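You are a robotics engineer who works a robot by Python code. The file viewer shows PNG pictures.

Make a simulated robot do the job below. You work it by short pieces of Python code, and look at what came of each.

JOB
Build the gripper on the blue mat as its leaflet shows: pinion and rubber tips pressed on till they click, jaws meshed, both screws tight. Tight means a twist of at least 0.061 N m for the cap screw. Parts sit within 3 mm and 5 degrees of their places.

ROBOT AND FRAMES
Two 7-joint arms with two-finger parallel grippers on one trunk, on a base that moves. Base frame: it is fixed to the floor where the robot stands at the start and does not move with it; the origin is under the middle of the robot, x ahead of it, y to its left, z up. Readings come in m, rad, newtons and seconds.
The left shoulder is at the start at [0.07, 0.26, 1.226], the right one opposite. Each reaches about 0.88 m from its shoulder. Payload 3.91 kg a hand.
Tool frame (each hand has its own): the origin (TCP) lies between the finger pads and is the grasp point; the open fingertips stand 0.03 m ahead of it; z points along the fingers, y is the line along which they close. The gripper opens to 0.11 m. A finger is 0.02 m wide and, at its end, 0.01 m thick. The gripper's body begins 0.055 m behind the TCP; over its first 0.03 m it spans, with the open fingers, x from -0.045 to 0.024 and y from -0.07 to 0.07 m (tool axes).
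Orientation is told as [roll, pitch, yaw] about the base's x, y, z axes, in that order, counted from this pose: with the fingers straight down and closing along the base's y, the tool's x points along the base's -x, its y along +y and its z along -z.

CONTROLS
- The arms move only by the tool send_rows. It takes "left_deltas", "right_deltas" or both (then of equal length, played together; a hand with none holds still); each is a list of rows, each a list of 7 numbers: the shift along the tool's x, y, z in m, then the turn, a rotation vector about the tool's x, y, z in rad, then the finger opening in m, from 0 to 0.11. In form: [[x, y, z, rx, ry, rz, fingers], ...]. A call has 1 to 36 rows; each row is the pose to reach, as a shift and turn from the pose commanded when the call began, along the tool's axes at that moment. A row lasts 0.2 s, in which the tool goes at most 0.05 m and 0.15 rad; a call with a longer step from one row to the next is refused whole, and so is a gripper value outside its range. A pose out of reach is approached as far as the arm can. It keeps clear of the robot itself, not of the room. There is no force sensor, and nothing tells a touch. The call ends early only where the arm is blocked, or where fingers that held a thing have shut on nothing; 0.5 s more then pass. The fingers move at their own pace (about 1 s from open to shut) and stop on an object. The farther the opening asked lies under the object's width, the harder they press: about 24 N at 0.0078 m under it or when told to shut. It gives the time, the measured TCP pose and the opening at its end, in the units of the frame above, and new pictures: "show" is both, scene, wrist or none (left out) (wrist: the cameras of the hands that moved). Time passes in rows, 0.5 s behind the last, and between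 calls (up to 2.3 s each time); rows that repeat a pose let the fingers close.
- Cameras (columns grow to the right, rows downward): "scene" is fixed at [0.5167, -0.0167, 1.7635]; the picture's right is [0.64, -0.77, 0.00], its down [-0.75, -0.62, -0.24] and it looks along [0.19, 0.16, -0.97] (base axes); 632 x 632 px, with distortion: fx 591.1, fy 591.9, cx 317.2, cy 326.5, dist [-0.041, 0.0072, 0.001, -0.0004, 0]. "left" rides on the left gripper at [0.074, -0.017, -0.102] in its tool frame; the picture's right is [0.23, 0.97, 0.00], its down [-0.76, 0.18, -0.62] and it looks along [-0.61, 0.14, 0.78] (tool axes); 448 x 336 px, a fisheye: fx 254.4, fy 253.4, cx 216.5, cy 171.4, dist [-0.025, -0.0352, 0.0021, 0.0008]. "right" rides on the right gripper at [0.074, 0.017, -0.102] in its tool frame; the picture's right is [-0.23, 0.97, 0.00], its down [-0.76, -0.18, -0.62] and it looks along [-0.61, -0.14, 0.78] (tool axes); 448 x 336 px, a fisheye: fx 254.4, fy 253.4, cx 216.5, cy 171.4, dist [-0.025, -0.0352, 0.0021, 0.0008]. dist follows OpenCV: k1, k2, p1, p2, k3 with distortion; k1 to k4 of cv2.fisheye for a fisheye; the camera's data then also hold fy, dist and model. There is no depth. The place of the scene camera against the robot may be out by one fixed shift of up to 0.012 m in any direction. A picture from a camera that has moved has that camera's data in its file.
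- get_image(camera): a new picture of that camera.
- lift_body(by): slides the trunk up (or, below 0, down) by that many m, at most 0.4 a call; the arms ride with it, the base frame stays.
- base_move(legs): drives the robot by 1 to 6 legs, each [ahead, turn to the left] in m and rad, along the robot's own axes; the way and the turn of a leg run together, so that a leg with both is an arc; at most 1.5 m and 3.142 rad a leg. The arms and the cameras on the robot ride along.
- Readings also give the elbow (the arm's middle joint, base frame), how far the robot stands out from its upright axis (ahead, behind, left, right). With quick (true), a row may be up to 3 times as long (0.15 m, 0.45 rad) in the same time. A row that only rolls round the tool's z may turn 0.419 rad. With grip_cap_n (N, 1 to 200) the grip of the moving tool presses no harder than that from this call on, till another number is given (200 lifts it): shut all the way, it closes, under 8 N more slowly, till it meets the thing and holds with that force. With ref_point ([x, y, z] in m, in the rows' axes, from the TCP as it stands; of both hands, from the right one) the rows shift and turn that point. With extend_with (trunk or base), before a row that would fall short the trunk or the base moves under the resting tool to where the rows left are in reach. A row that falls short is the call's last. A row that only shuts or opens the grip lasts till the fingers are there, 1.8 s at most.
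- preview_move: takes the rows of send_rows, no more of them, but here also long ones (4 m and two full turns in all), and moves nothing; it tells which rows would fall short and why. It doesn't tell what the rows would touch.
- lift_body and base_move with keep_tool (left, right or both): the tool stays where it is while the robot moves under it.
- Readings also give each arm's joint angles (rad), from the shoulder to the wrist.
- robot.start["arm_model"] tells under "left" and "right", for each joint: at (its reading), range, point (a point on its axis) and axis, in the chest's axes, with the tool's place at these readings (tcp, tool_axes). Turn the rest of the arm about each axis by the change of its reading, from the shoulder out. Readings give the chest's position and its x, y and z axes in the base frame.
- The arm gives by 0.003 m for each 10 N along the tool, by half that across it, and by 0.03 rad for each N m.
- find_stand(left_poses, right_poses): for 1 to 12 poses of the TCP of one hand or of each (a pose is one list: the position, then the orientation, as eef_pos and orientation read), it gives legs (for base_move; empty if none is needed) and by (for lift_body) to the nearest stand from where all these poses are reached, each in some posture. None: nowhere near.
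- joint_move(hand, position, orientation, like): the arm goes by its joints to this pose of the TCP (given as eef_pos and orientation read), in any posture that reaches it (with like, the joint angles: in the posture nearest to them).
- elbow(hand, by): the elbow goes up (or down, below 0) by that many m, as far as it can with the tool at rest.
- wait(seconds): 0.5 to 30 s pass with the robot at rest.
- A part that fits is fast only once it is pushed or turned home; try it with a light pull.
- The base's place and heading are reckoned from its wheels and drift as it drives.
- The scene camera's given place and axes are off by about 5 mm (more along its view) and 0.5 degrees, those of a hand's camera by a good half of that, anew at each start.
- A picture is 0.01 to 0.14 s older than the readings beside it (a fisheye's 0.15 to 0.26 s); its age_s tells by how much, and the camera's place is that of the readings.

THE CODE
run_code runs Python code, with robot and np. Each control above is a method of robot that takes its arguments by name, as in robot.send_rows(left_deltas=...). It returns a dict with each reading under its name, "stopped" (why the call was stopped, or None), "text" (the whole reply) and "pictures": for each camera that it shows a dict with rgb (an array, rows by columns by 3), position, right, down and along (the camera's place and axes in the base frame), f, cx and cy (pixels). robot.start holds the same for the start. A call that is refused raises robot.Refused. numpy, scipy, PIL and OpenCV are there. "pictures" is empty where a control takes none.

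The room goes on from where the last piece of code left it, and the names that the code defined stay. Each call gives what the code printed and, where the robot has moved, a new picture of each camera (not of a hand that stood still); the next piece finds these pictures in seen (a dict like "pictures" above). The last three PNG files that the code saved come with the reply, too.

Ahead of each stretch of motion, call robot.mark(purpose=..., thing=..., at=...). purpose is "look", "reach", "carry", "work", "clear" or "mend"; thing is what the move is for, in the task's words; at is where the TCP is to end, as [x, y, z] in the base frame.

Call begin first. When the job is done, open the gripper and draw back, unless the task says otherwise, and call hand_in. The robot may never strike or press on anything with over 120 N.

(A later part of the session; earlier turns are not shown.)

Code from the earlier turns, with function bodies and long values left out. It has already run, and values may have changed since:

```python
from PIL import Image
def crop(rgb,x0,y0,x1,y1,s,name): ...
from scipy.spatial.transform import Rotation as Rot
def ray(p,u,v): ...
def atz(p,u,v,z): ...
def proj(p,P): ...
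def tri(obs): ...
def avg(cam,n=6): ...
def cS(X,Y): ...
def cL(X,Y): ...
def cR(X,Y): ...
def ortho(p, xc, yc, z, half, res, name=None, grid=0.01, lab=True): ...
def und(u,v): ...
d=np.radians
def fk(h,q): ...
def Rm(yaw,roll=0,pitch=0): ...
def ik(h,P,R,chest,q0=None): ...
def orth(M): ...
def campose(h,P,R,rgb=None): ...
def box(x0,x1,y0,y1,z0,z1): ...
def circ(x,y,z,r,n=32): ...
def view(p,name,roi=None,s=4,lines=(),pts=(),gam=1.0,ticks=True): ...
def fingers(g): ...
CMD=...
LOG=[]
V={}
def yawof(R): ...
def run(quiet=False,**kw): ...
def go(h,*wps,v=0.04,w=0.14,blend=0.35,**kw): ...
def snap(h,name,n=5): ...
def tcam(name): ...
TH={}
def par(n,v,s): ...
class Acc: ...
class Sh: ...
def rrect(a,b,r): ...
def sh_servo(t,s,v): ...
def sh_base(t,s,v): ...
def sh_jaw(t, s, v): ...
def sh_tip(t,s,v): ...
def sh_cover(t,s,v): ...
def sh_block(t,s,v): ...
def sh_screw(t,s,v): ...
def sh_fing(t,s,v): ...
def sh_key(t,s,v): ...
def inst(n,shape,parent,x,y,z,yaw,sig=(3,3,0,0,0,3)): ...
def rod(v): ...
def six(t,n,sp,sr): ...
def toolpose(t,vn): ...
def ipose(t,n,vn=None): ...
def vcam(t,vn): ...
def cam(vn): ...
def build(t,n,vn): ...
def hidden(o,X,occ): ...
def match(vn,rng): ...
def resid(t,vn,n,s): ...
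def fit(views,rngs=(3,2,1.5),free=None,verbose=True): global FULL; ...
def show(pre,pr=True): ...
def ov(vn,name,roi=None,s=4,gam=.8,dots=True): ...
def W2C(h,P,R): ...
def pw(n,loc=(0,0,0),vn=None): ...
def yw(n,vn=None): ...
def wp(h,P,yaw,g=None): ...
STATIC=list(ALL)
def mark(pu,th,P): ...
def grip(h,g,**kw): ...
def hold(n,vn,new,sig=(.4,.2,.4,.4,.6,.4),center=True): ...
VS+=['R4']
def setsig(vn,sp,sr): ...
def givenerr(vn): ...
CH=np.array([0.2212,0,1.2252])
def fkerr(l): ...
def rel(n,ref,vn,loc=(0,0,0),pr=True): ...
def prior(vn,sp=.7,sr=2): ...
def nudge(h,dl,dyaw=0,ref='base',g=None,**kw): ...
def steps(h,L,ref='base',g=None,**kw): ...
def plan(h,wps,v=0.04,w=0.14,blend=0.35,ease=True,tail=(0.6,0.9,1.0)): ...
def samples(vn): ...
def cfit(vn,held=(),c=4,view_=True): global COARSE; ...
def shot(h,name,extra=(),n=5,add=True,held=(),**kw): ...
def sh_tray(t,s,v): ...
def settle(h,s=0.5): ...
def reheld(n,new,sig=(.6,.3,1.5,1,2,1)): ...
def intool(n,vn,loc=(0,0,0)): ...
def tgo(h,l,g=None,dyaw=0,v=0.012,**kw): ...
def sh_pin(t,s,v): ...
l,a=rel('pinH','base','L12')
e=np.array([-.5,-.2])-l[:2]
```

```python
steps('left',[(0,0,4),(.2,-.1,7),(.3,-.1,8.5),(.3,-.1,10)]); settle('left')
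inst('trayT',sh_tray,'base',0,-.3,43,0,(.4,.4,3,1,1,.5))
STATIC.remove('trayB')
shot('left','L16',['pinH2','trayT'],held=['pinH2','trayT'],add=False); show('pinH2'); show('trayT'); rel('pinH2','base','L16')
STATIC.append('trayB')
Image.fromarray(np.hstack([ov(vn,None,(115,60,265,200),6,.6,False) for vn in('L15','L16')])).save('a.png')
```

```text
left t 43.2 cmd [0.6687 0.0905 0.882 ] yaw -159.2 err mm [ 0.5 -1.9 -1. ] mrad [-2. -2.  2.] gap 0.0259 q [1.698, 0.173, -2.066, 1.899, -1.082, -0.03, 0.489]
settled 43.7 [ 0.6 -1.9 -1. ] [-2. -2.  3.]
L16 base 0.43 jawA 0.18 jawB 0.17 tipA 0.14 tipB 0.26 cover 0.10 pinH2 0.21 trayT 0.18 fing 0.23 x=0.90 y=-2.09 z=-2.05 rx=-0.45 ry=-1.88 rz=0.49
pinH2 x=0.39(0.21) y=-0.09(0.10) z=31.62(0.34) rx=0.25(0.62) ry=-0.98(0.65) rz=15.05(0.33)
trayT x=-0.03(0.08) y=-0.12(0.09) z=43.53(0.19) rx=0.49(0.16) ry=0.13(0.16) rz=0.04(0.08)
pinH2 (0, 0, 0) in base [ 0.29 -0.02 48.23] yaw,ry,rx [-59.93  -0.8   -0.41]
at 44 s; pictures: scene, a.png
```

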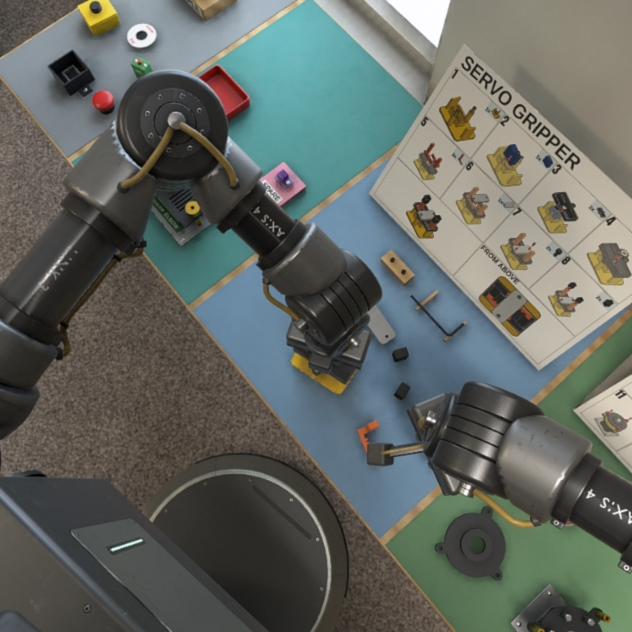

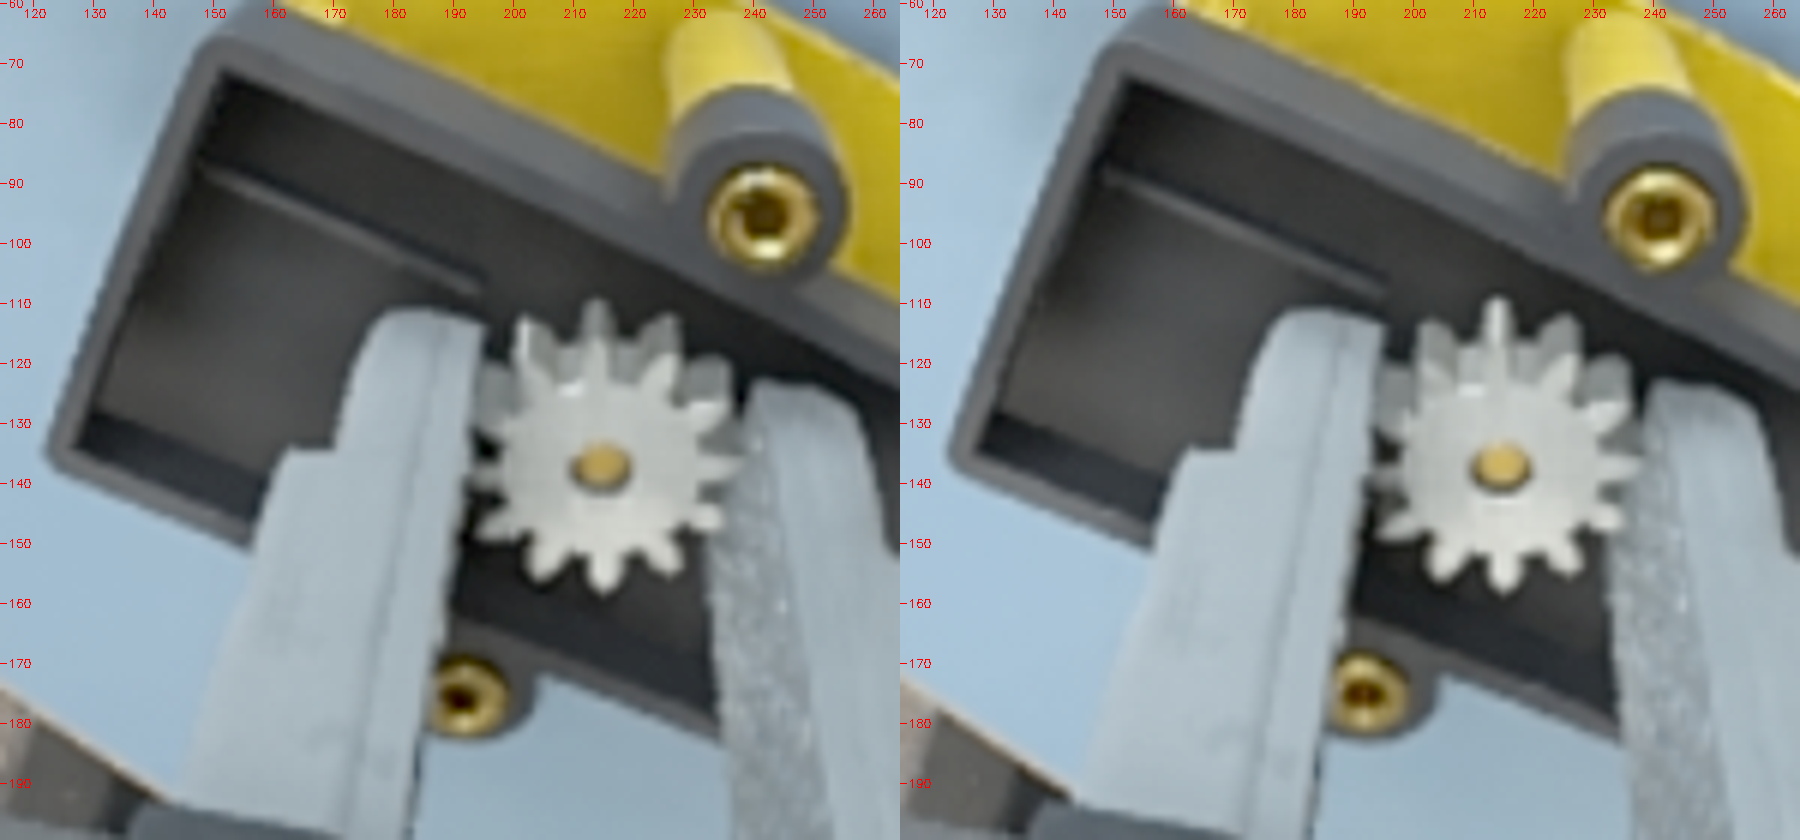

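```python
inst('baseT',sh_base,'table',TH['base:x'],TH['base:y'],0,TH['base:rz'],(2,2,3,1,1,1))
for vn in('L14','L15','L16'):
    o=V[vn]['objs']; V[vn]['objs']=[k for k in o if k not in('base','trayB','trayT','servoB')]+['baseT','trayT']
    cfit(vn,['baseT','trayT']); show('baseT'); show('trayT'); V[vn]['objs']=o
steps('left',[(0,0,-2),(0,0,-4)])
mark('clear','pinion',CMD['left'][0]*1e3+[0,0,60])
grip('left',0.034)
for h,P,y in [('left',[.627,-.034,.87],-208),('left',[.666,.124,.915],-174),('right',[.627,-.034,.87],-208),('right',[.666,.124,.915],-174),('right',[.666,.124,.915],6),('right',[.627,-.034,.87],-28),('right',[.688,-.108,.87],-27),('right',[.674,.053,.915],-174),('right',[.688,-.108,.87],-207)]:
    q,e,el=ik(h,np.array(P),Rm(d(y)),CH,np.array(LOG[-1][5][h+'_joint angles'])); print(h,P,y,q.round(2),round(e,4))
```

```text
L14 jawA 0.13 jawB 0.15 tipA 0.13 tipB 0.27 cover 0.08 pinH2 0.21 fing 0.24 baseT 0.43 trayT 0.18 x=0.29 y=-2.10 z=-0.36 rx=0.04 ry=-1.87 rz=0.46
baseT x=669.77(0.14) y=89.34(0.18) z=-0.16(0.37) rx=0.15(0.15) ry=0.17(0.18) rz=-84.15(0.17)
trayT x=-0.25(0.14) y=-0.36(0.11) z=42.37(0.30) rx=0.68(0.17) ry=0.06(0.18) rz=-0.04(0.08)
L15 jawA 0.13 jawB 0.13 tipA 0.12 tipB 0.26 cover 0.09 pinH2 0.22 fing 0.23 baseT 0.41 trayT 0.16 x=-0.17 y=-2.51 z=6.24 rx=1.06 ry=-7.38 rz=1.87
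baseT x=669.71(0.14) y=89.37(0.18) z=-0.06(0.37) rx=-0.02(0.15) ry=0.04(0.18) rz=-84.20(0.16)
trayT x=-0.30(0.14) y=-0.44(0.11) z=42.40(0.30) rx=0.95(0.17) ry=0.07(0.17) rz=0.05(0.08)
L16 jawA 0.14 jawB 0.16 tipA 0.12 tipB 0.26 cover 0.09 pinH2 0.20 fing 0.23 baseT 0.38 trayT 0.18 x=0.86 y=-1.76 z=-1.82 rx=-0.76 ry=-2.51 rz=0.79
baseT x=669.66(0.15) y=89.30(0.18) z=-0.11(0.40) rx=0.01(0.17) ry=0.15(0.21) rz=-84.01(0.19)
trayT x=-0.35(0.14) y=-0.11(0.12) z=43.76(0.30) rx=0.53(0.17) ry=0.12(0.18) rz=0.06(0.08)
left t 44.2 cmd [0.6687 0.0905 0.878 ] yaw -159.2 err mm [ 0.4 -2.   1.8] mrad [-2. -2.  3.] gap 0.0259 q [1.693, 0.173, -2.068, 1.895, -1.082, -0.033, 0.485]
left t 45.0 cmd [0.6687 0.0905 0.878 ] yaw -159.2 err mm [ 0.4 -2.3  1.4] mrad [-2. -2. -5.] gap 0.0338 q [1.693, 0.171, -2.068, 1.894, -1.082, -0.033, 0.478]
left [0.627, -0.034, 0.87] -208 [ 1.65 -0.16 -2.02  1.74 -1.1   0.   -0.18] 0.0
left [0.666, 0.124, 0.915] -174 [ 1.78  0.27 -2.05  2.   -1.1   0.01  0.22] 0.0
right [0.627, -0.034, 0.87] -208 [ 1.64 -0.4  -2.57  2.51 -1.47 -1.28 -3.  ] 0.4049
right [0.666, 0.124, 0.915] -174 [ 1.75 -0.38 -2.01  1.36 -1.1   0.27  0.09] 0.0
right [0.666, 0.124, 0.915] 6 [ 1.8  -0.4  -2.09  1.38 -1.01  0.32 -3.  ] 0.0
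right [0.627, -0.034, 0.87] -28 [ 1.67  0.01 -2.06  1.92 -1.08 -0.06 -2.35] 0.0
right [0.688, -0.108, 0.87] -27 [ 1.68  0.21 -2.09  1.84 -1.07 -0.02 -2.65] 0.0
right [0.674, 0.053, 0.915] -174 [ 1.75 -0.19 -2.    1.58 -1.11  0.17  0.09] 0.0
right [0.688, -0.108, 0.87] -207 [ 1.68  0.21 -2.09  1.84 -1.07 -0.02  0.5 ] 0.0
at 45 s; pictures: scene, left
```

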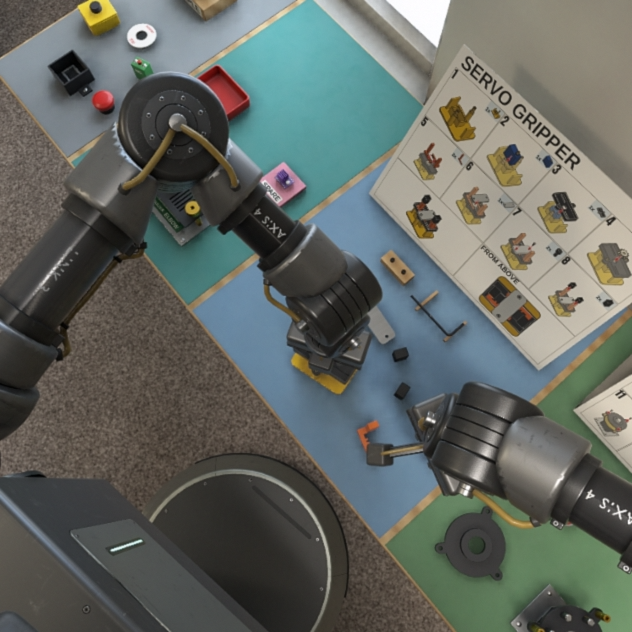

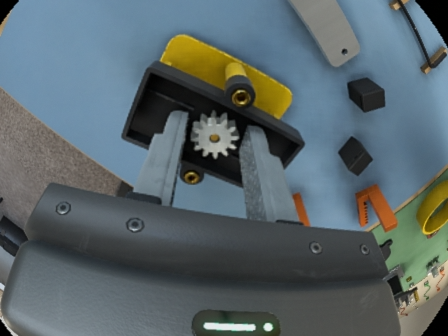

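```python
inst('pinB',sh_pin,'base',0,-.3,46.3,0,(.6,.6,.5,.3,.3,2)); STATIC.append('pinB')
G=pw('jawB',(0,0,67)); yj=yw('jawB')+90
pl=plan('left',[(CMD['left'][0]+[0,0,.05],None,None),([0.76,0.27,0.97],Rm(d(-106)),0.046)])
run(left=pl[:2],quiet=True) if False else None
mark('reach','jaw',G)
run(left=pl,right=plan('right',[wp('right',G+[0,0,45],yj,0.028),wp('right',G,yj,0.028)],v=0.03)); settle('right')
shot('right','R8'); fit(VS,(1.5,1.2),verbose=False)
for k in['vR8','Mright','RH','jawB','j']: show(k)
intool('jawB','R8')
ov('R8','a.png',(100,0,448,240),4,.8)
```

```text
left t 47.6 cmd [0.76 0.27 0.97] yaw -106.0 err mm [ 1.8 -2.  -0.8] mrad [ 5.  2. -5.] gap 0.0459 q [1.871, 0.569, -2.063, 1.733, -1.213, 0.195, 0.86]
right t 47.6 cmd [ 0.6893 -0.1086  0.8662] yaw -27.5 err mm [ 0.7 -1.2 -2. ] mrad [ 4.  3. -1.] gap 0.0271 q [1.67, 0.201, -2.1, 1.813, -1.054, -0.019, -2.658]
settled 48.1 [ 0.7 -1.3 -1.9] [ 4.  3. -1.]
R8 base 0.38 jawB 0.19 tipA 0.43 tipB 0.33 cover 0.13 block 0.33 trayB 0.36 fing 0.23 x=0.40 y=-1.91 z=-2.91 rx=3.13 ry=2.56 rz=0.89
vR8 x=0.52(0.41) y=-1.67(0.41) z=-2.55(0.42) rx=3.17(1.37) ry=2.75(1.42) rz=0.44(1.03)
Mright x=4.06(0.19) y=1.67(0.18) z=0.32(0.33) rx=-1.87(0.97) ry=-5.35(1.37) rz=0.34(1.16)
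RH x=-0.69(0.48) y=0.20(0.49) z=0.66(0.49) rx=-0.07(1.08) ry=-0.01(1.10) rz=0.19(1.21)
jawB x=688.73(0.32) y=-108.11(0.44) z=0.00 rx=0.00 ry=0.00 rz=-117.42(0.13)
j a=4.86(0.03) b=7.69(0.04) h=57.59(0.16) rh=8.46(0.14) y0=-20.72(0.10) y1=-14.17(0.13) L=55.03(0.16) t0=14.11(0.09) p=6.28(0.02) y2=-10.55(0.14) w0=2.21(0.12) w1=0.83(0.13)
jawB in tool [ 0.98  1.42 64.11] yaw diff -89.99
at 48 s; pictures: scene, right, left, a.png
```

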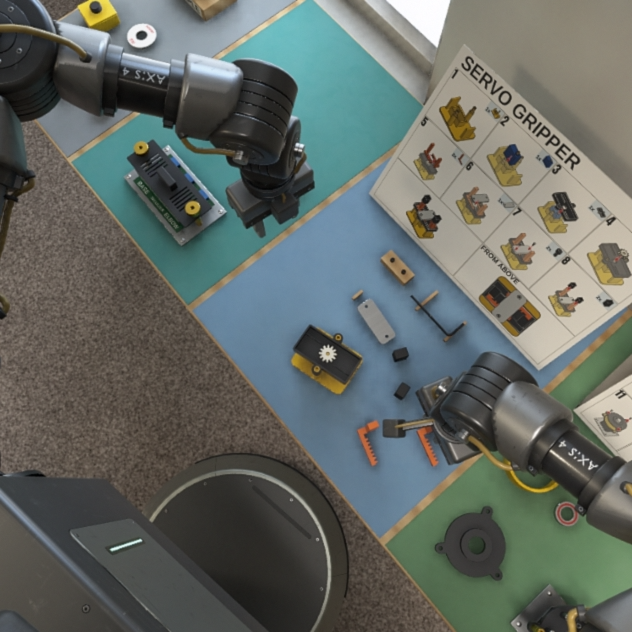

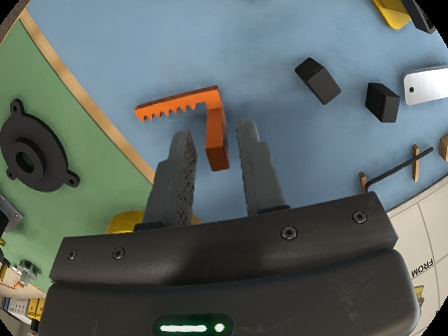

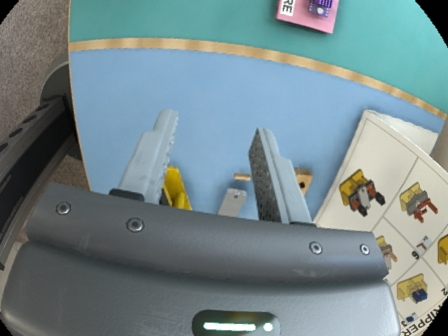

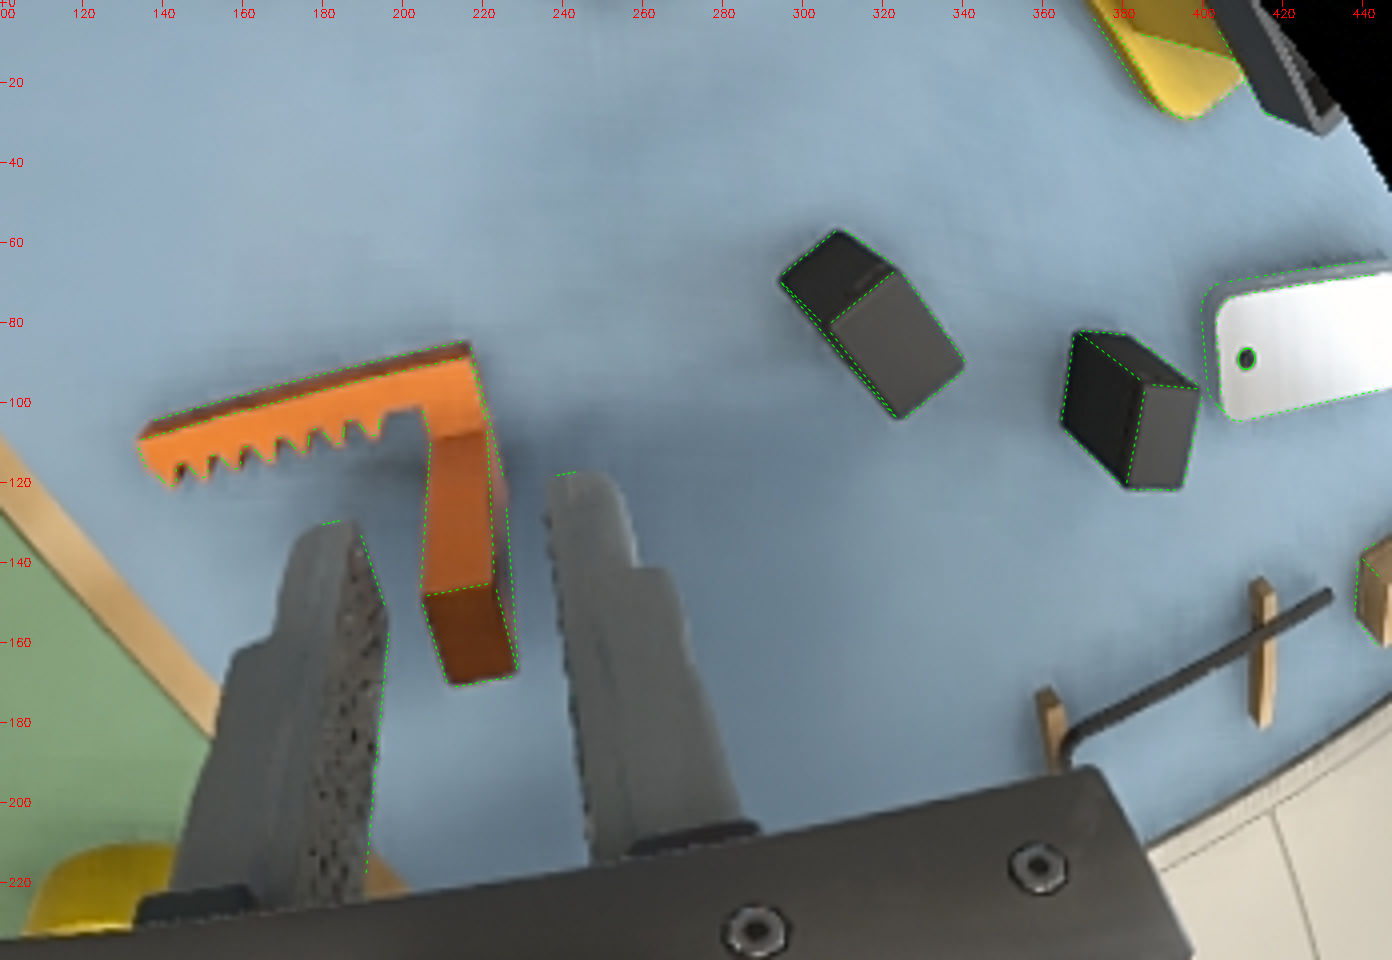

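```python
run(right=[(CMD['right'][0]+CMD['right'][1]@[0,.0012,0],CMD['right'][1],0.02)]+[(CMD['right'][0]+CMD['right'][1]@[0,.0012,0],CMD['right'][1],0.0)])
hold('jawB','R8','jawH',(.5,.3,.4,.7,1.5,.7))
def target(h,n,loc,yaw,ref='base'):
    # tool pose that puts held n at loc/yaw of ref
    yt=yw(ref)+yaw-TH[n+':rz']; R=Rm(d(yt)); return pw(ref,loc)-R@[TH[n+':x'],TH[n+':y'],TH[n+':z']],yt
T,yT=target('right','jawH',(36.1,-.2,62),-180); print(T,yT)
mark('carry','jaw',T-[0,0,16])
go('right',wp('right',G+[0,0,55],yj-15),wp('right',T+[0,-30,22],yT+15),wp('right',T+[0,0,12],yT),wp('right',T,yT)); settle('right')
shot('right','R9',['jawH'],held=['jawH','pinB']); fit(VS,(1.5,1.2),verbose=False)
for k in['vR9','Mright','jawH','pinB','trayB','j','y']: show(k)
rel('jawH','base','R9'); rel('jawH','base','R9',(36.1,-20.7,0))
ov('R9','a.png',(90,40,300,200),6,.7)
```

```text
right t 48.7 cmd [ 0.6898 -0.1075  0.8662] yaw -27.5 err mm [ 1.1 -0.8 -0.6] mrad [ 1.  3. -4.] gap 0.0089 q [1.67, 0.195, -2.096, 1.806, -1.056, -0.016, -2.658]
held [ 0.9812  1.4226 64.1051] -89.99070329293727
[672.452   53.0772 926.3166] -174.1832596565651
right t 53.5 cmd [0.6731 0.0529 0.9256] yaw -174.2 err mm [ 0.2 -1.5 -2.1] mrad [2. 4. 1.] gap 0.0089 q [1.705, -0.162, -1.892, 1.562, -1.227, 0.138, 0.049]
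settled 54.0 [ 0.2 -1.6 -2.2] [2. 4. 3.]
R9 base 0.34 jawA 0.17 tipA 0.27 tipB 0.44 cover 0.28 trayB 0.29 pinB 0.24 jawH 0.24 fing 0.31 x=1.50 y=-1.86 z=-1.72 rx=1.61 ry=2.65 rz=2.20
vR9 x=1.15(0.39) y=-1.74(0.37) z=-1.81(0.36) rx=1.44(1.48) ry=3.31(1.60) rz=2.66(1.04)
Mright x=4.04(0.17) y=1.63(0.16) z=0.21(0.31) rx=-1.97(0.85) ry=-4.85(1.15) rz=0.04(1.12)
jawH x=1.34(0.24) y=0.04(0.12) z=64.22(0.33) rx=0.33(0.16) ry=-0.21(0.30) rz=-90.22(0.27)
pinB x=0.26(0.20) y=-0.09(0.24) z=46.21(0.44) rx=-0.00(0.30) ry=0.02(0.30) rz=0.07(0.51)
trayB x=-0.07(0.05) y=-0.27(0.06) z=42.14(0.12) rx=0.58(0.11) ry=-0.03(0.08) rz=-0.04(0.06)
j a=4.86(0.03) b=7.68(0.03) h=57.53(0.15) rh=8.49(0.13) y0=-20.80(0.09) y1=-14.18(0.12) L=55.02(0.15) t0=14.09(0.08) p=6.28(0.02) y2=-10.52(0.13) w0=2.21(0.12) w1=0.80(0.12)
y a=49.92(0.08) b=24.54(0.04) h=13.41(0.07) w=2.97(0.02) f=1.63(0.15) hr=6.21(0.05) er=7.89(0.03) eh=13.51(0.09) ei=4.56(0.03) cr=3.04(0.11)
jawH (0, 0, 0) in base [38.02  1.3  60.12] yaw,ry,rx [179.89  -0.42   0.39]
jawH (36.1, -20.7, 0) in base [ 1.95 22.06 60.24] yaw,ry,rx [179.89  -0.42   0.39]
at 54 s; pictures: scene, right, a.png
```

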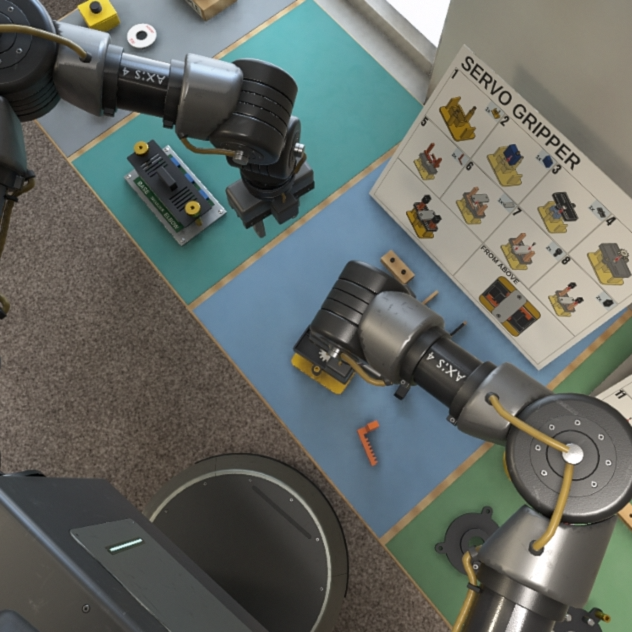

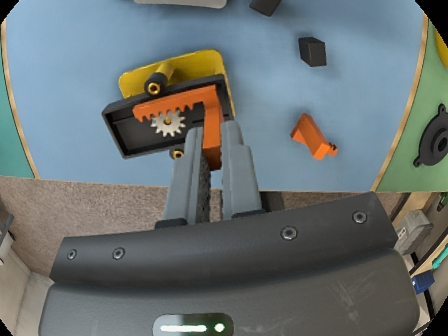

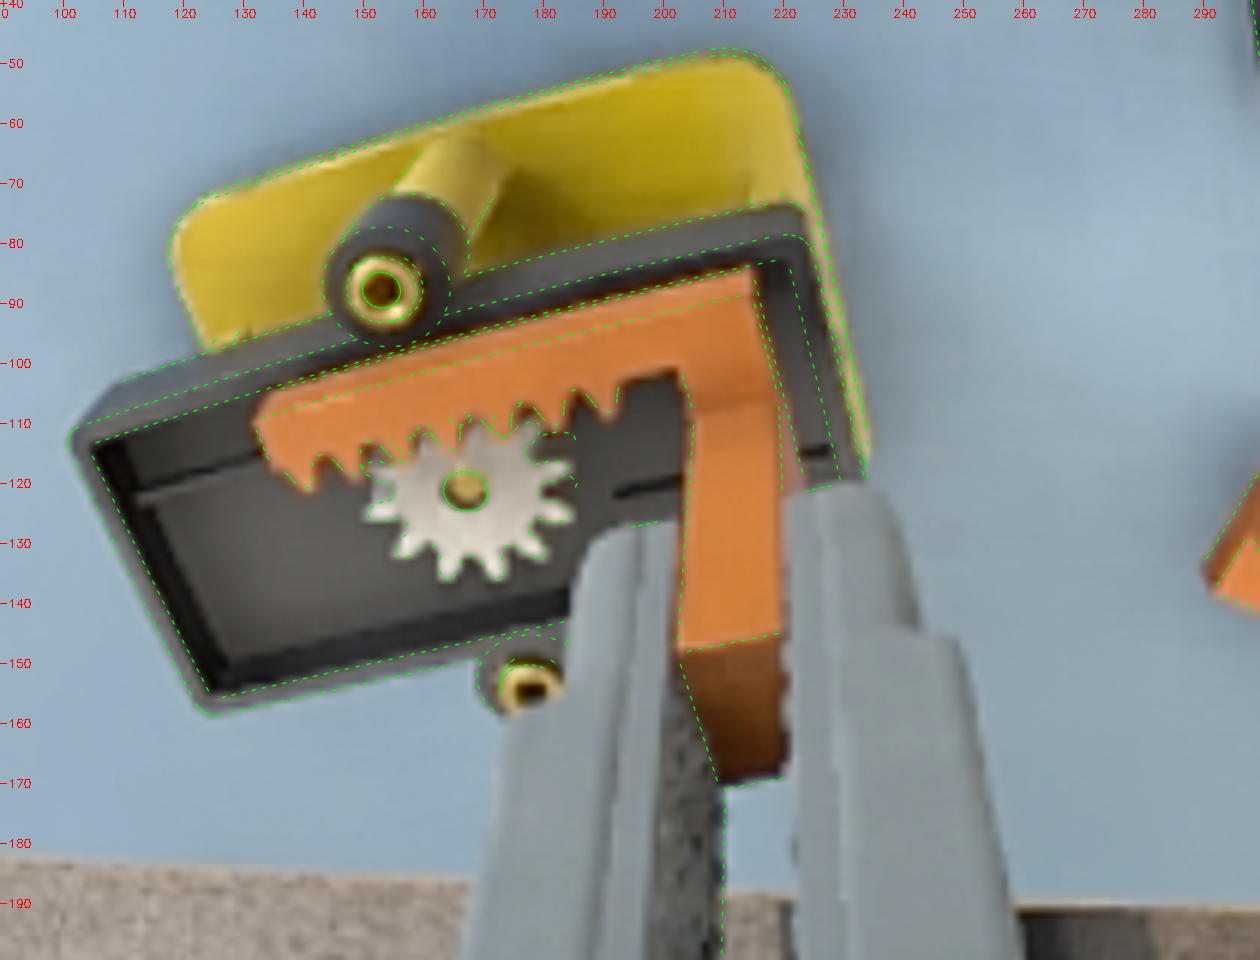

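```python
NS=[0]
def align(h,n,tgt,loc=(0,0,0),l=None,tol=.35,gain=.8,maxit=3,ref='base'):
    for it in range(maxit):
        e=np.array(tgt,float)-l
        if it>0 and np.linalg.norm(e[:2])<tol: break
        e[:2]*=gain if it==0 else .95
        steps(h,[e*.6,e] if np.linalg.norm(e)>2 else [e],quiet=True,ref=ref); settle(h)
        NS[0]+=1; vn='A%d'%NS[0]; shot(h,vn,[n],add=False); l,a=rel(n,ref,vn,loc)
    return l,np.array(tgt,float)-l,vn
l,a=rel('jawH','base','R9')
l,e,vn=align('right','jawH',(36.3,0.05,56.6),l=l,tol=.6)
steps('right',[(e[0],e[1],-.7),(e[0],e[1],-2),(e[0],e[1],-3.5),(e[0],e[1],-5.5)]); settle('right')
reheld('jawH','jawH2',(.4,.3,.6,1,2,1))
shot('right','R10',['jawH2'],held=['jawH2'],add=False); show('jawH2'); rel('jawH2','base','R10')
ov('R10','a.png',(90,40,300,200),6,.7)
```

```text
jawH (0, 0, 0) in base [38.02  1.3  60.12] yaw,ry,rx [179.89  -0.42   0.39]
settled 55.3 [-1.1 -1.3  0.1] [2. 4. 3.]
A1 base 0.40 jawA 0.14 tipA 0.26 tipB 0.43 cover 0.20 trayB 0.27 pinB 0.17 jawH 0.22 fing 0.28 x=0.82 y=-1.65 z=-1.02 rx=0.81 ry=3.29 rz=3.02
jawH (0, 0, 0) in base [36.57 -0.03 57.38] yaw,ry,rx [179.92  -0.38   0.39]
right t 56.4 cmd [0.6721 0.0544 0.9166] yaw -174.2 err mm [ 0.9 -0.5 -0.1] mrad [2. 4. 1.] gap 0.0089 q [1.689, -0.173, -1.902, 1.548, -1.22, 0.127, 0.044]
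settled 56.9 [ 0.9 -0.5 -0.4] [2. 4. 3.]
R10 base 0.48 jawA 0.15 tipA 0.26 tipB 0.42 cover 0.28 trayB 0.25 pinB 0.31 jawH2 0.33 fing 0.27 x=1.52 y=-0.70 z=-1.15 rx=2.30 ry=2.21 rz=2.87
jawH2 x=1.46(0.24) y=-0.02(0.13) z=64.60(0.39) rx=0.28(0.15) ry=0.14(0.34) rz=-89.91(0.31)
jawH2 (0, 0, 0) in base [35.27  1.04 51.39] yaw,ry,rx [-179.78   -0.41   -0.03]
at 57 s; pictures: scene, right, a.png
```

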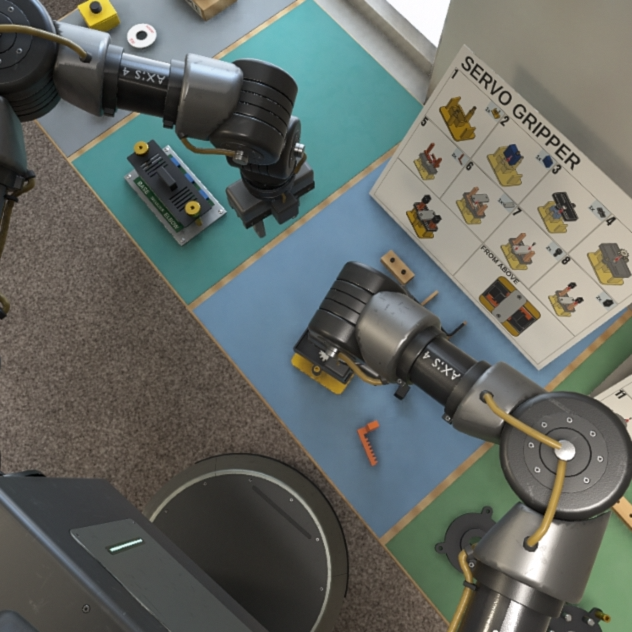

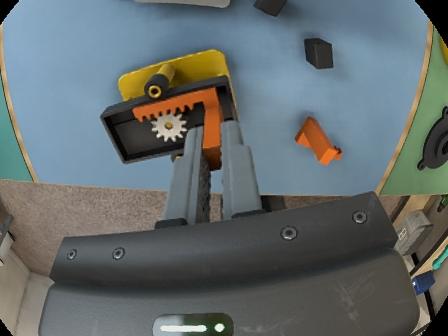

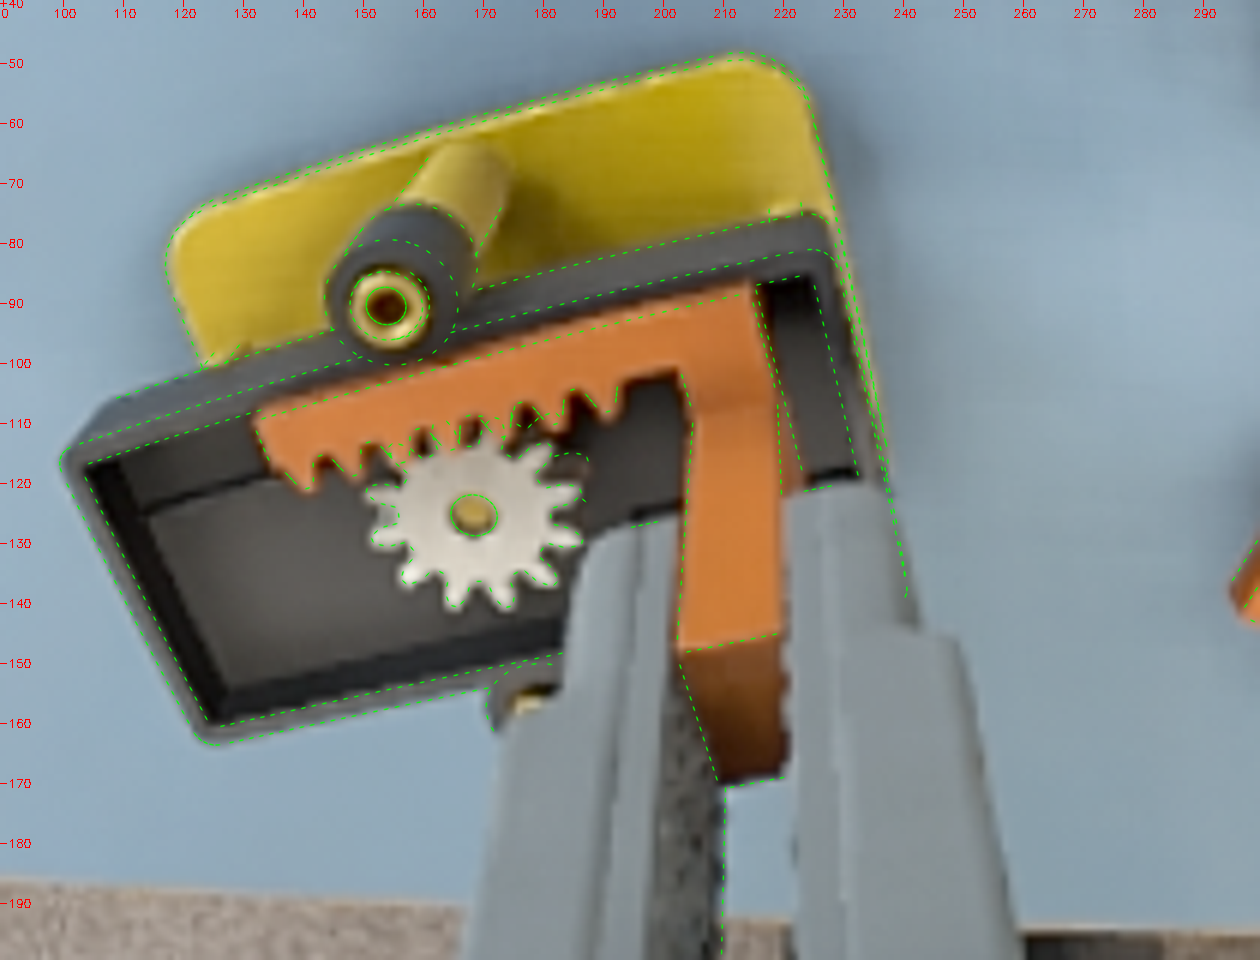

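```python
steps('right',[(.6,-.5,-2),(.8,-.7,-4.5),(.8,-.7,-7)]); settle('right')
shot('right','R11',['jawH2'],held=['jawH2'],add=False); show('jawH2'); rel('jawH2','base','R11')
ov('R11','a.png',(90,40,300,200),6,.7)
```

```text
right t 57.8 cmd [0.6714 0.0535 0.9096] yaw -174.2 err mm [ 1.4 -0.2  2.5] mrad [ 2.  1. -1.] gap 0.0089 q [1.679, -0.171, -1.909, 1.548, -1.215, 0.113, 0.044]
settled 58.3 [ 1.1 -0.4  2.5] [2. 1. 1.]
R11 base 0.47 jawA 0.15 tipA 0.30 tipB 0.44 cover 0.20 trayB 0.26 pinB 0.27 jawH2 0.25 fing 0.24 x=1.39 y=-0.71 z=0.90 rx=4.37 ry=-3.01 rz=1.98
jawH2 x=1.19(0.23) y=-0.00(0.13) z=64.58(0.39) rx=0.27(0.15) ry=-0.11(0.32) rz=-89.79(0.28)
jawH2 (0, 0, 0) in base [35.99  0.3  46.46] yaw,ry,rx [-179.71   -0.49   -0.09]
at 58 s; pictures: scene, right, a.png
```

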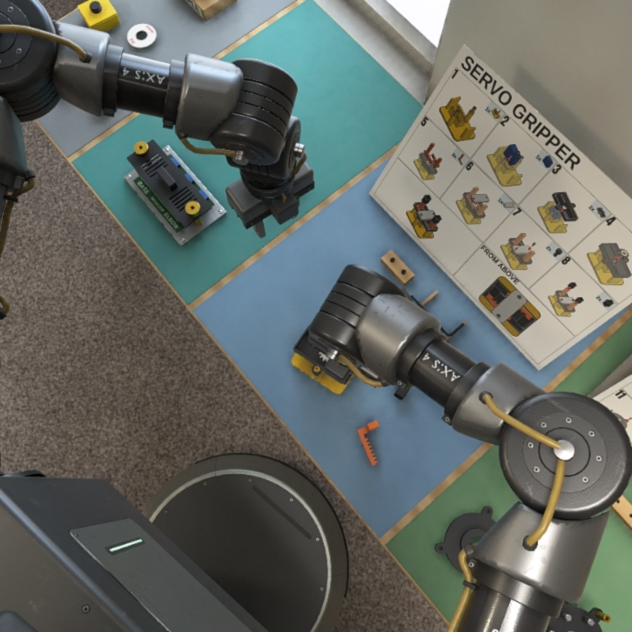

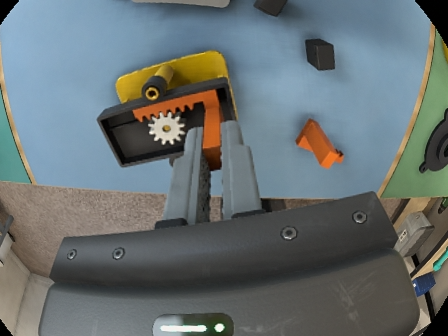

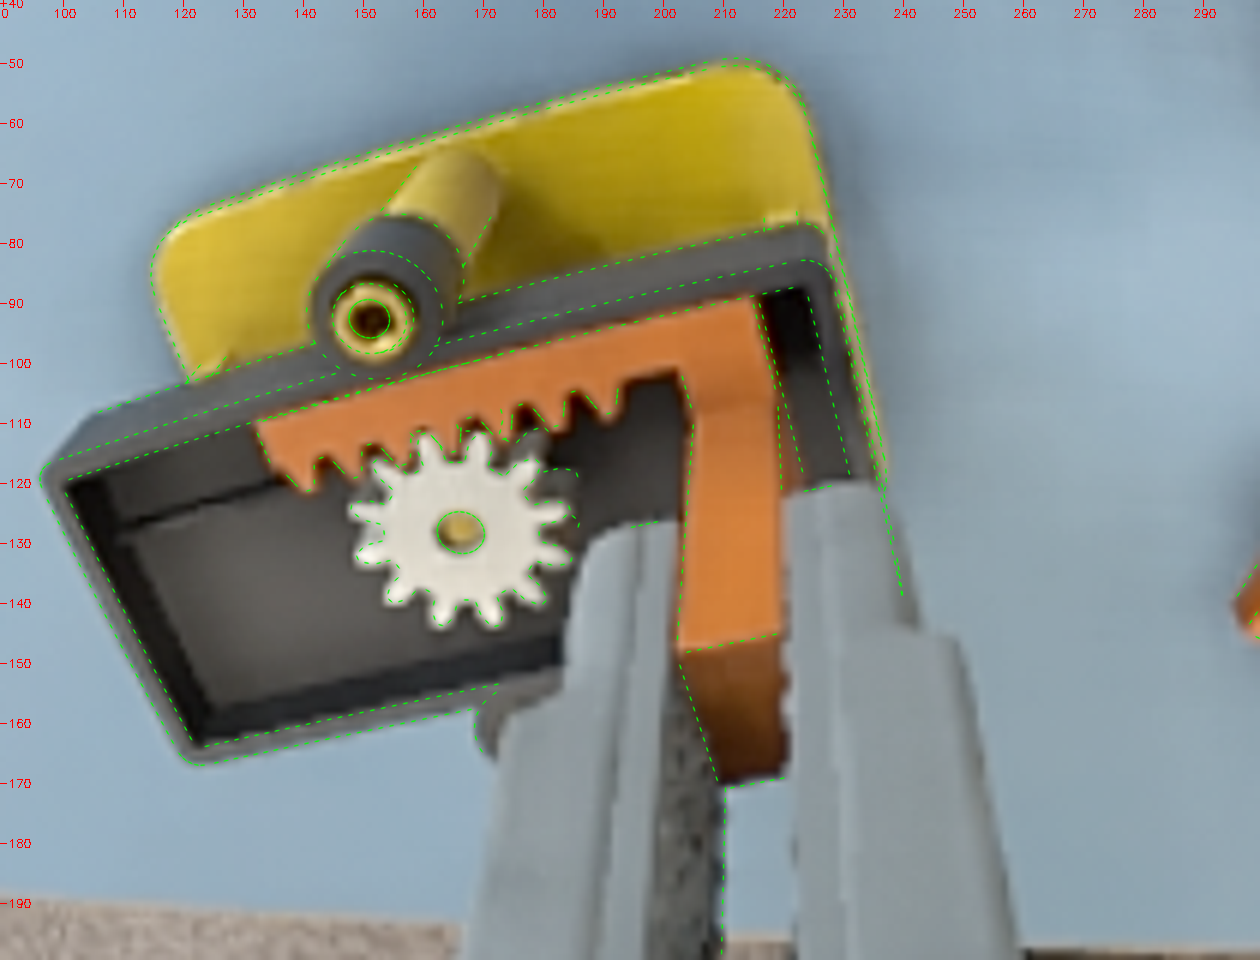

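```python
def preview(h,pa):
    P0,R0_,_=CMD[h]
    r=robot.preview_move(**{h+'_deltas':[[*map(float,R0_.T@(P-P0)),*map(float,Rot.from_matrix(R0_.T@R).as_rotvec()),float(g or .03)] for P,R,g in pa]}); print(r['text'])
G=pw('jawA',(0,0,67)); yj=yw('jawA')-90
preview('right',[wp('right',G,yj),wp('right',pw('base',(-36,0,200)),-174),wp('right',pw('base',(-38,0,110)),-174)])
mark('clear','jaw',CMD['right'][0]*1e3+[0,0,35])
run(right=[(CMD['right'][0]+[0,0,.001],CMD['right'][1],0.022)])
inst('jawF',sh_jaw,'base',36,.2,46.3,-180,(1,.6,.5,.7,.7,1)); STATIC.append('jawF')
mark('reach','second jaw',G)
go('right',(CMD['right'][0]+[0,0,.042],None,.026),wp('right',G+[0,0,70],yj,0.028),wp('right',G+[0,1,1],yj,0.028),v=0.035,blend=.3); settle('right')
shot('right','R12',held=['jawF']); fit(VS,(1.5,1.2),verbose=False)
for k in['vR12','jawA','jawF','pinB']: show(k)
intool('jawA','R12')
ov('R12','a.png',(0,0,348,240),4,.8)
```

```text
every row is in reach
right t 59.0 cmd [0.6714 0.0535 0.9106] yaw -174.2 err mm [ 0.2  0.9 -0.8] mrad [2. 1. 1.] gap 0.0222 q [1.677, -0.171, -1.909, 1.548, -1.213, 0.112, 0.044]
right t 61.7 cmd [ 0.629  -0.0334  0.8675] yaw 151.5 err mm [ 1.2 -0.5 -1.2] mrad [-1. -0.  2.] gap 0.0278 q [1.613, 0.024, -1.988, 1.881, -1.162, -0.082, 0.75]
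settled 62.2 [ 1.2 -0.4 -1.2] [-1. -0.  2.]
R12 base 0.33 jawA 0.29 tipA 0.45 tipB 0.24 cover 0.24 trayB 0.26 pinB 0.27 jawF 0.20 fing 0.26 x=2.19 y=-0.87 z=-1.89 rx=-4.31 ry=-3.97 rz=2.79
vR12 x=2.01(0.33) y=-0.81(0.34) z=-1.63(0.33) rx=-2.41(1.40) ry=-2.30(1.42) rz=2.74(0.94)
jawA x=628.64(0.29) y=-34.35(0.35) z=0.00 rx=0.00 ry=0.00 rz=-118.41(0.15)
jawF x=35.91(0.47) y=0.30(0.15) z=46.41(0.29) rx=0.28(0.25) ry=0.09(0.22) rz=-179.70(0.39)
pinB x=0.28(0.18) y=0.03(0.18) z=46.38(0.31) rx=-0.01(0.29) ry=0.01(0.29) rz=0.11(0.49)
jawA in tool [-2.19  1.08 66.27] yaw diff -270.12
at 62 s; pictures: scene, right, a.png
```

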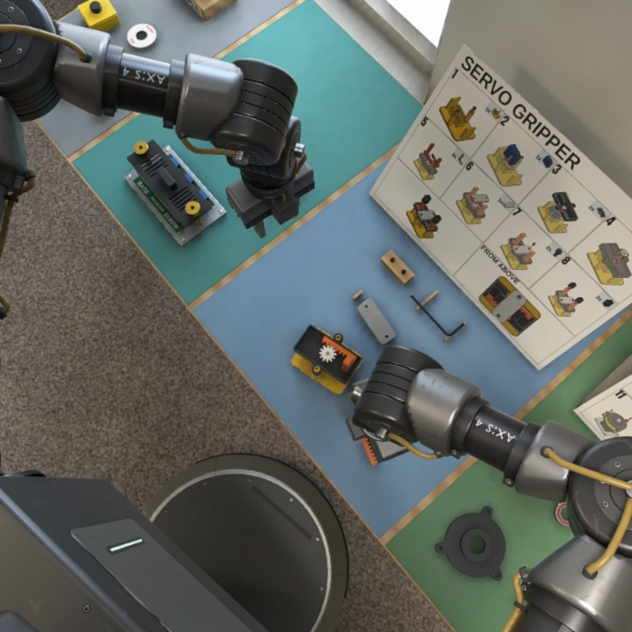

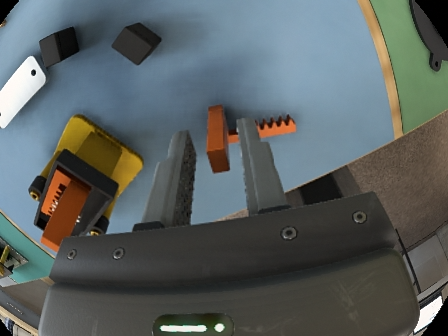

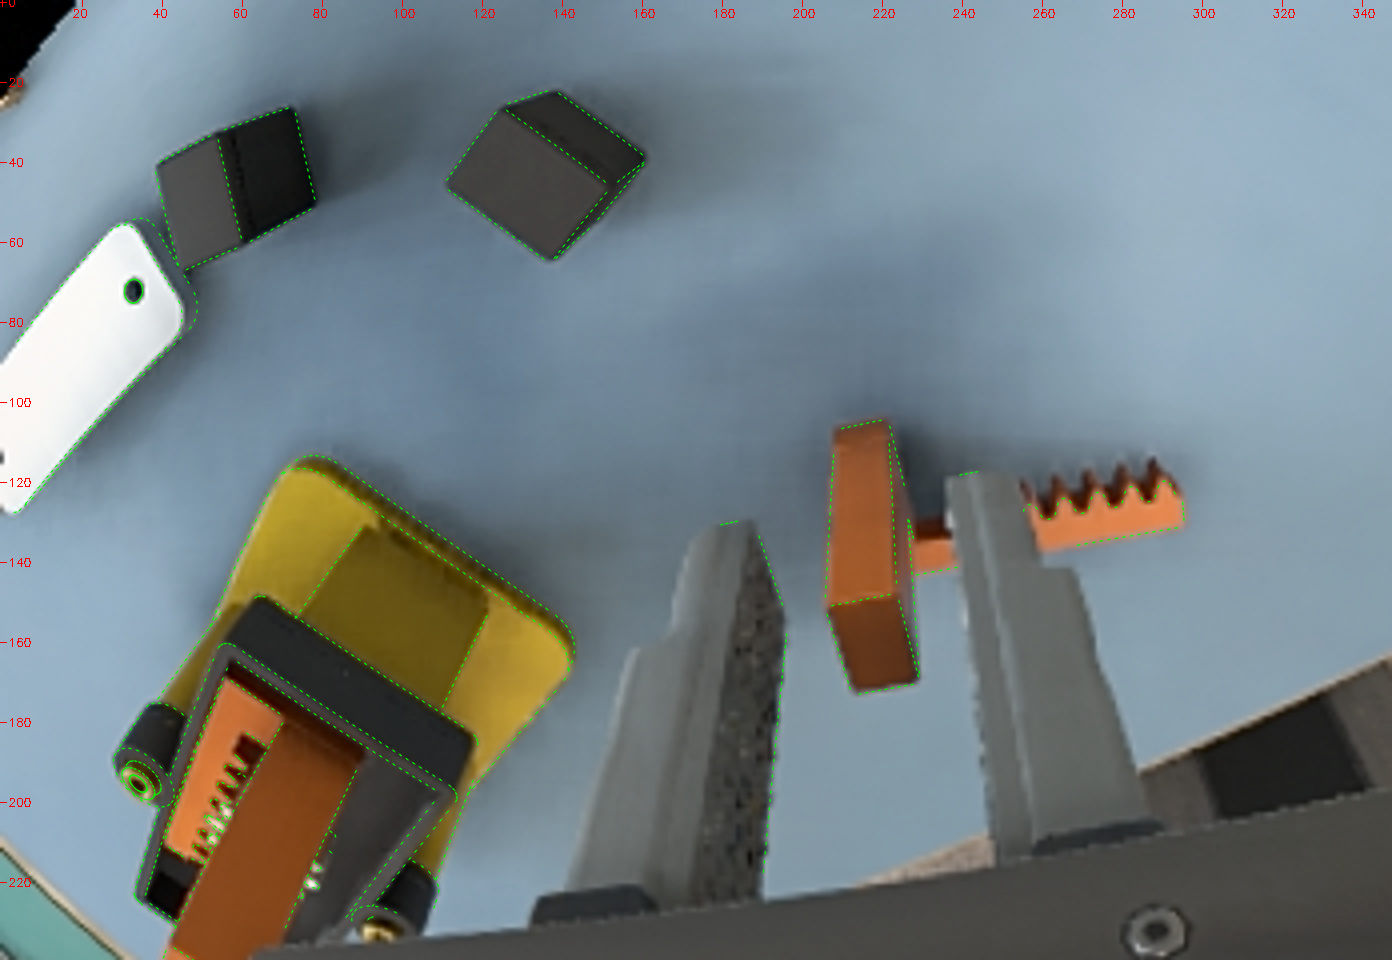

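```python
Pn=CMD['right'][0]+CMD['right'][1]@[0,.0009,0]
run(right=[(Pn,CMD['right'][1],0.02),(Pn,CMD['right'][1],0.0)])
hold('jawA','R12','jawI',(.5,.3,.4,.7,1.5,.7))
T,yT=target('right','jawI',(-35.8,-.3,61.5),0); T=T-[1.2,-1,-1.5]; print(T,yT)
mark('carry','second jaw',T-[0,0,16])
go('right',wp('right',G+[0,0,72],yj),wp('right',[628,85,T[2]+14],yT-8),wp('right',T+[0,0,12],yT),wp('right',T,yT),v=0.035); settle('right')
shot('right','R13',['jawI'],held=['jawI']); fit(VS,(1.5,1.2),verbose=False)
for k in['vR13','jawI','pinB','trayB','jawF']: show(k)
rel('jawI','base','R13'); rel('jawI','base','R13',(36.1,-20.8,0))
ov('R13','a.png',(160,40,350,200),6,.7)
```

```text
right t 63.3 cmd [ 0.6286 -0.0342  0.8675] yaw 151.5 err mm [0.7 1.1 0.8] mrad [-1. -0.  0.] gap 0.0092 q [1.614, 0.024, -1.986, 1.885, -1.164, -0.082, 0.756]
held [-2.1892  1.0814 66.2731] 89.8826123439692
[666.9604 125.9947 929.5647] -174.0775060801101
right t 65.9 cmd [0.6671 0.1259 0.929 ] yaw -174.1 err mm [1.3 1.2 2.3] mrad [-3.  1. -6.] gap 0.0092 q [1.763, -0.384, -1.974, 1.339, -1.147, 0.279, 0.072]
settled 66.4 [1.3 1.2 1.9] [-3.  1. -6.]
R13 base 0.36 tipA 0.17 tipB 0.24 trayB 0.27 pinB 0.24 jawF 0.25 jawI 0.22 fing 0.40 x=0.76 y=0.20 z=0.50 rx=-1.32 ry=1.51 rz=-4.08
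vR13 x=0.81(0.35) y=0.59(0.33) z=0.53(0.33) rx=-2.80(1.38) ry=0.70(1.53) rz=-4.34(1.08)
jawI x=-1.52(0.26) y=0.04(0.11) z=66.54(0.33) rx=0.13(0.20) ry=0.09(0.23) rz=89.66(0.27)
pinB x=0.07(0.09) y=-0.08(0.13) z=46.16(0.24) rx=-0.00(0.28) ry=-0.00(0.29) rz=0.15(0.30)
trayB x=-0.06(0.05) y=-0.11(0.05) z=42.24(0.10) rx=0.51(0.09) ry=-0.09(0.07) rz=0.01(0.05)
jawF x=35.79(0.11) y=0.24(0.13) z=46.32(0.14) rx=0.22(0.21) ry=-0.06(0.15) rz=-179.68(0.20)
jawI (0, 0, 0) in base [-36.99  -0.03  62.95] yaw,ry,rx [-0.45 -0.09  0.05]
jawI (36.1, -20.8, 0) in base [ -1.05 -21.11  62.99] yaw,ry,rx [-0.45 -0.09  0.05]
at 66 s; pictures: scene, right, a.png
```

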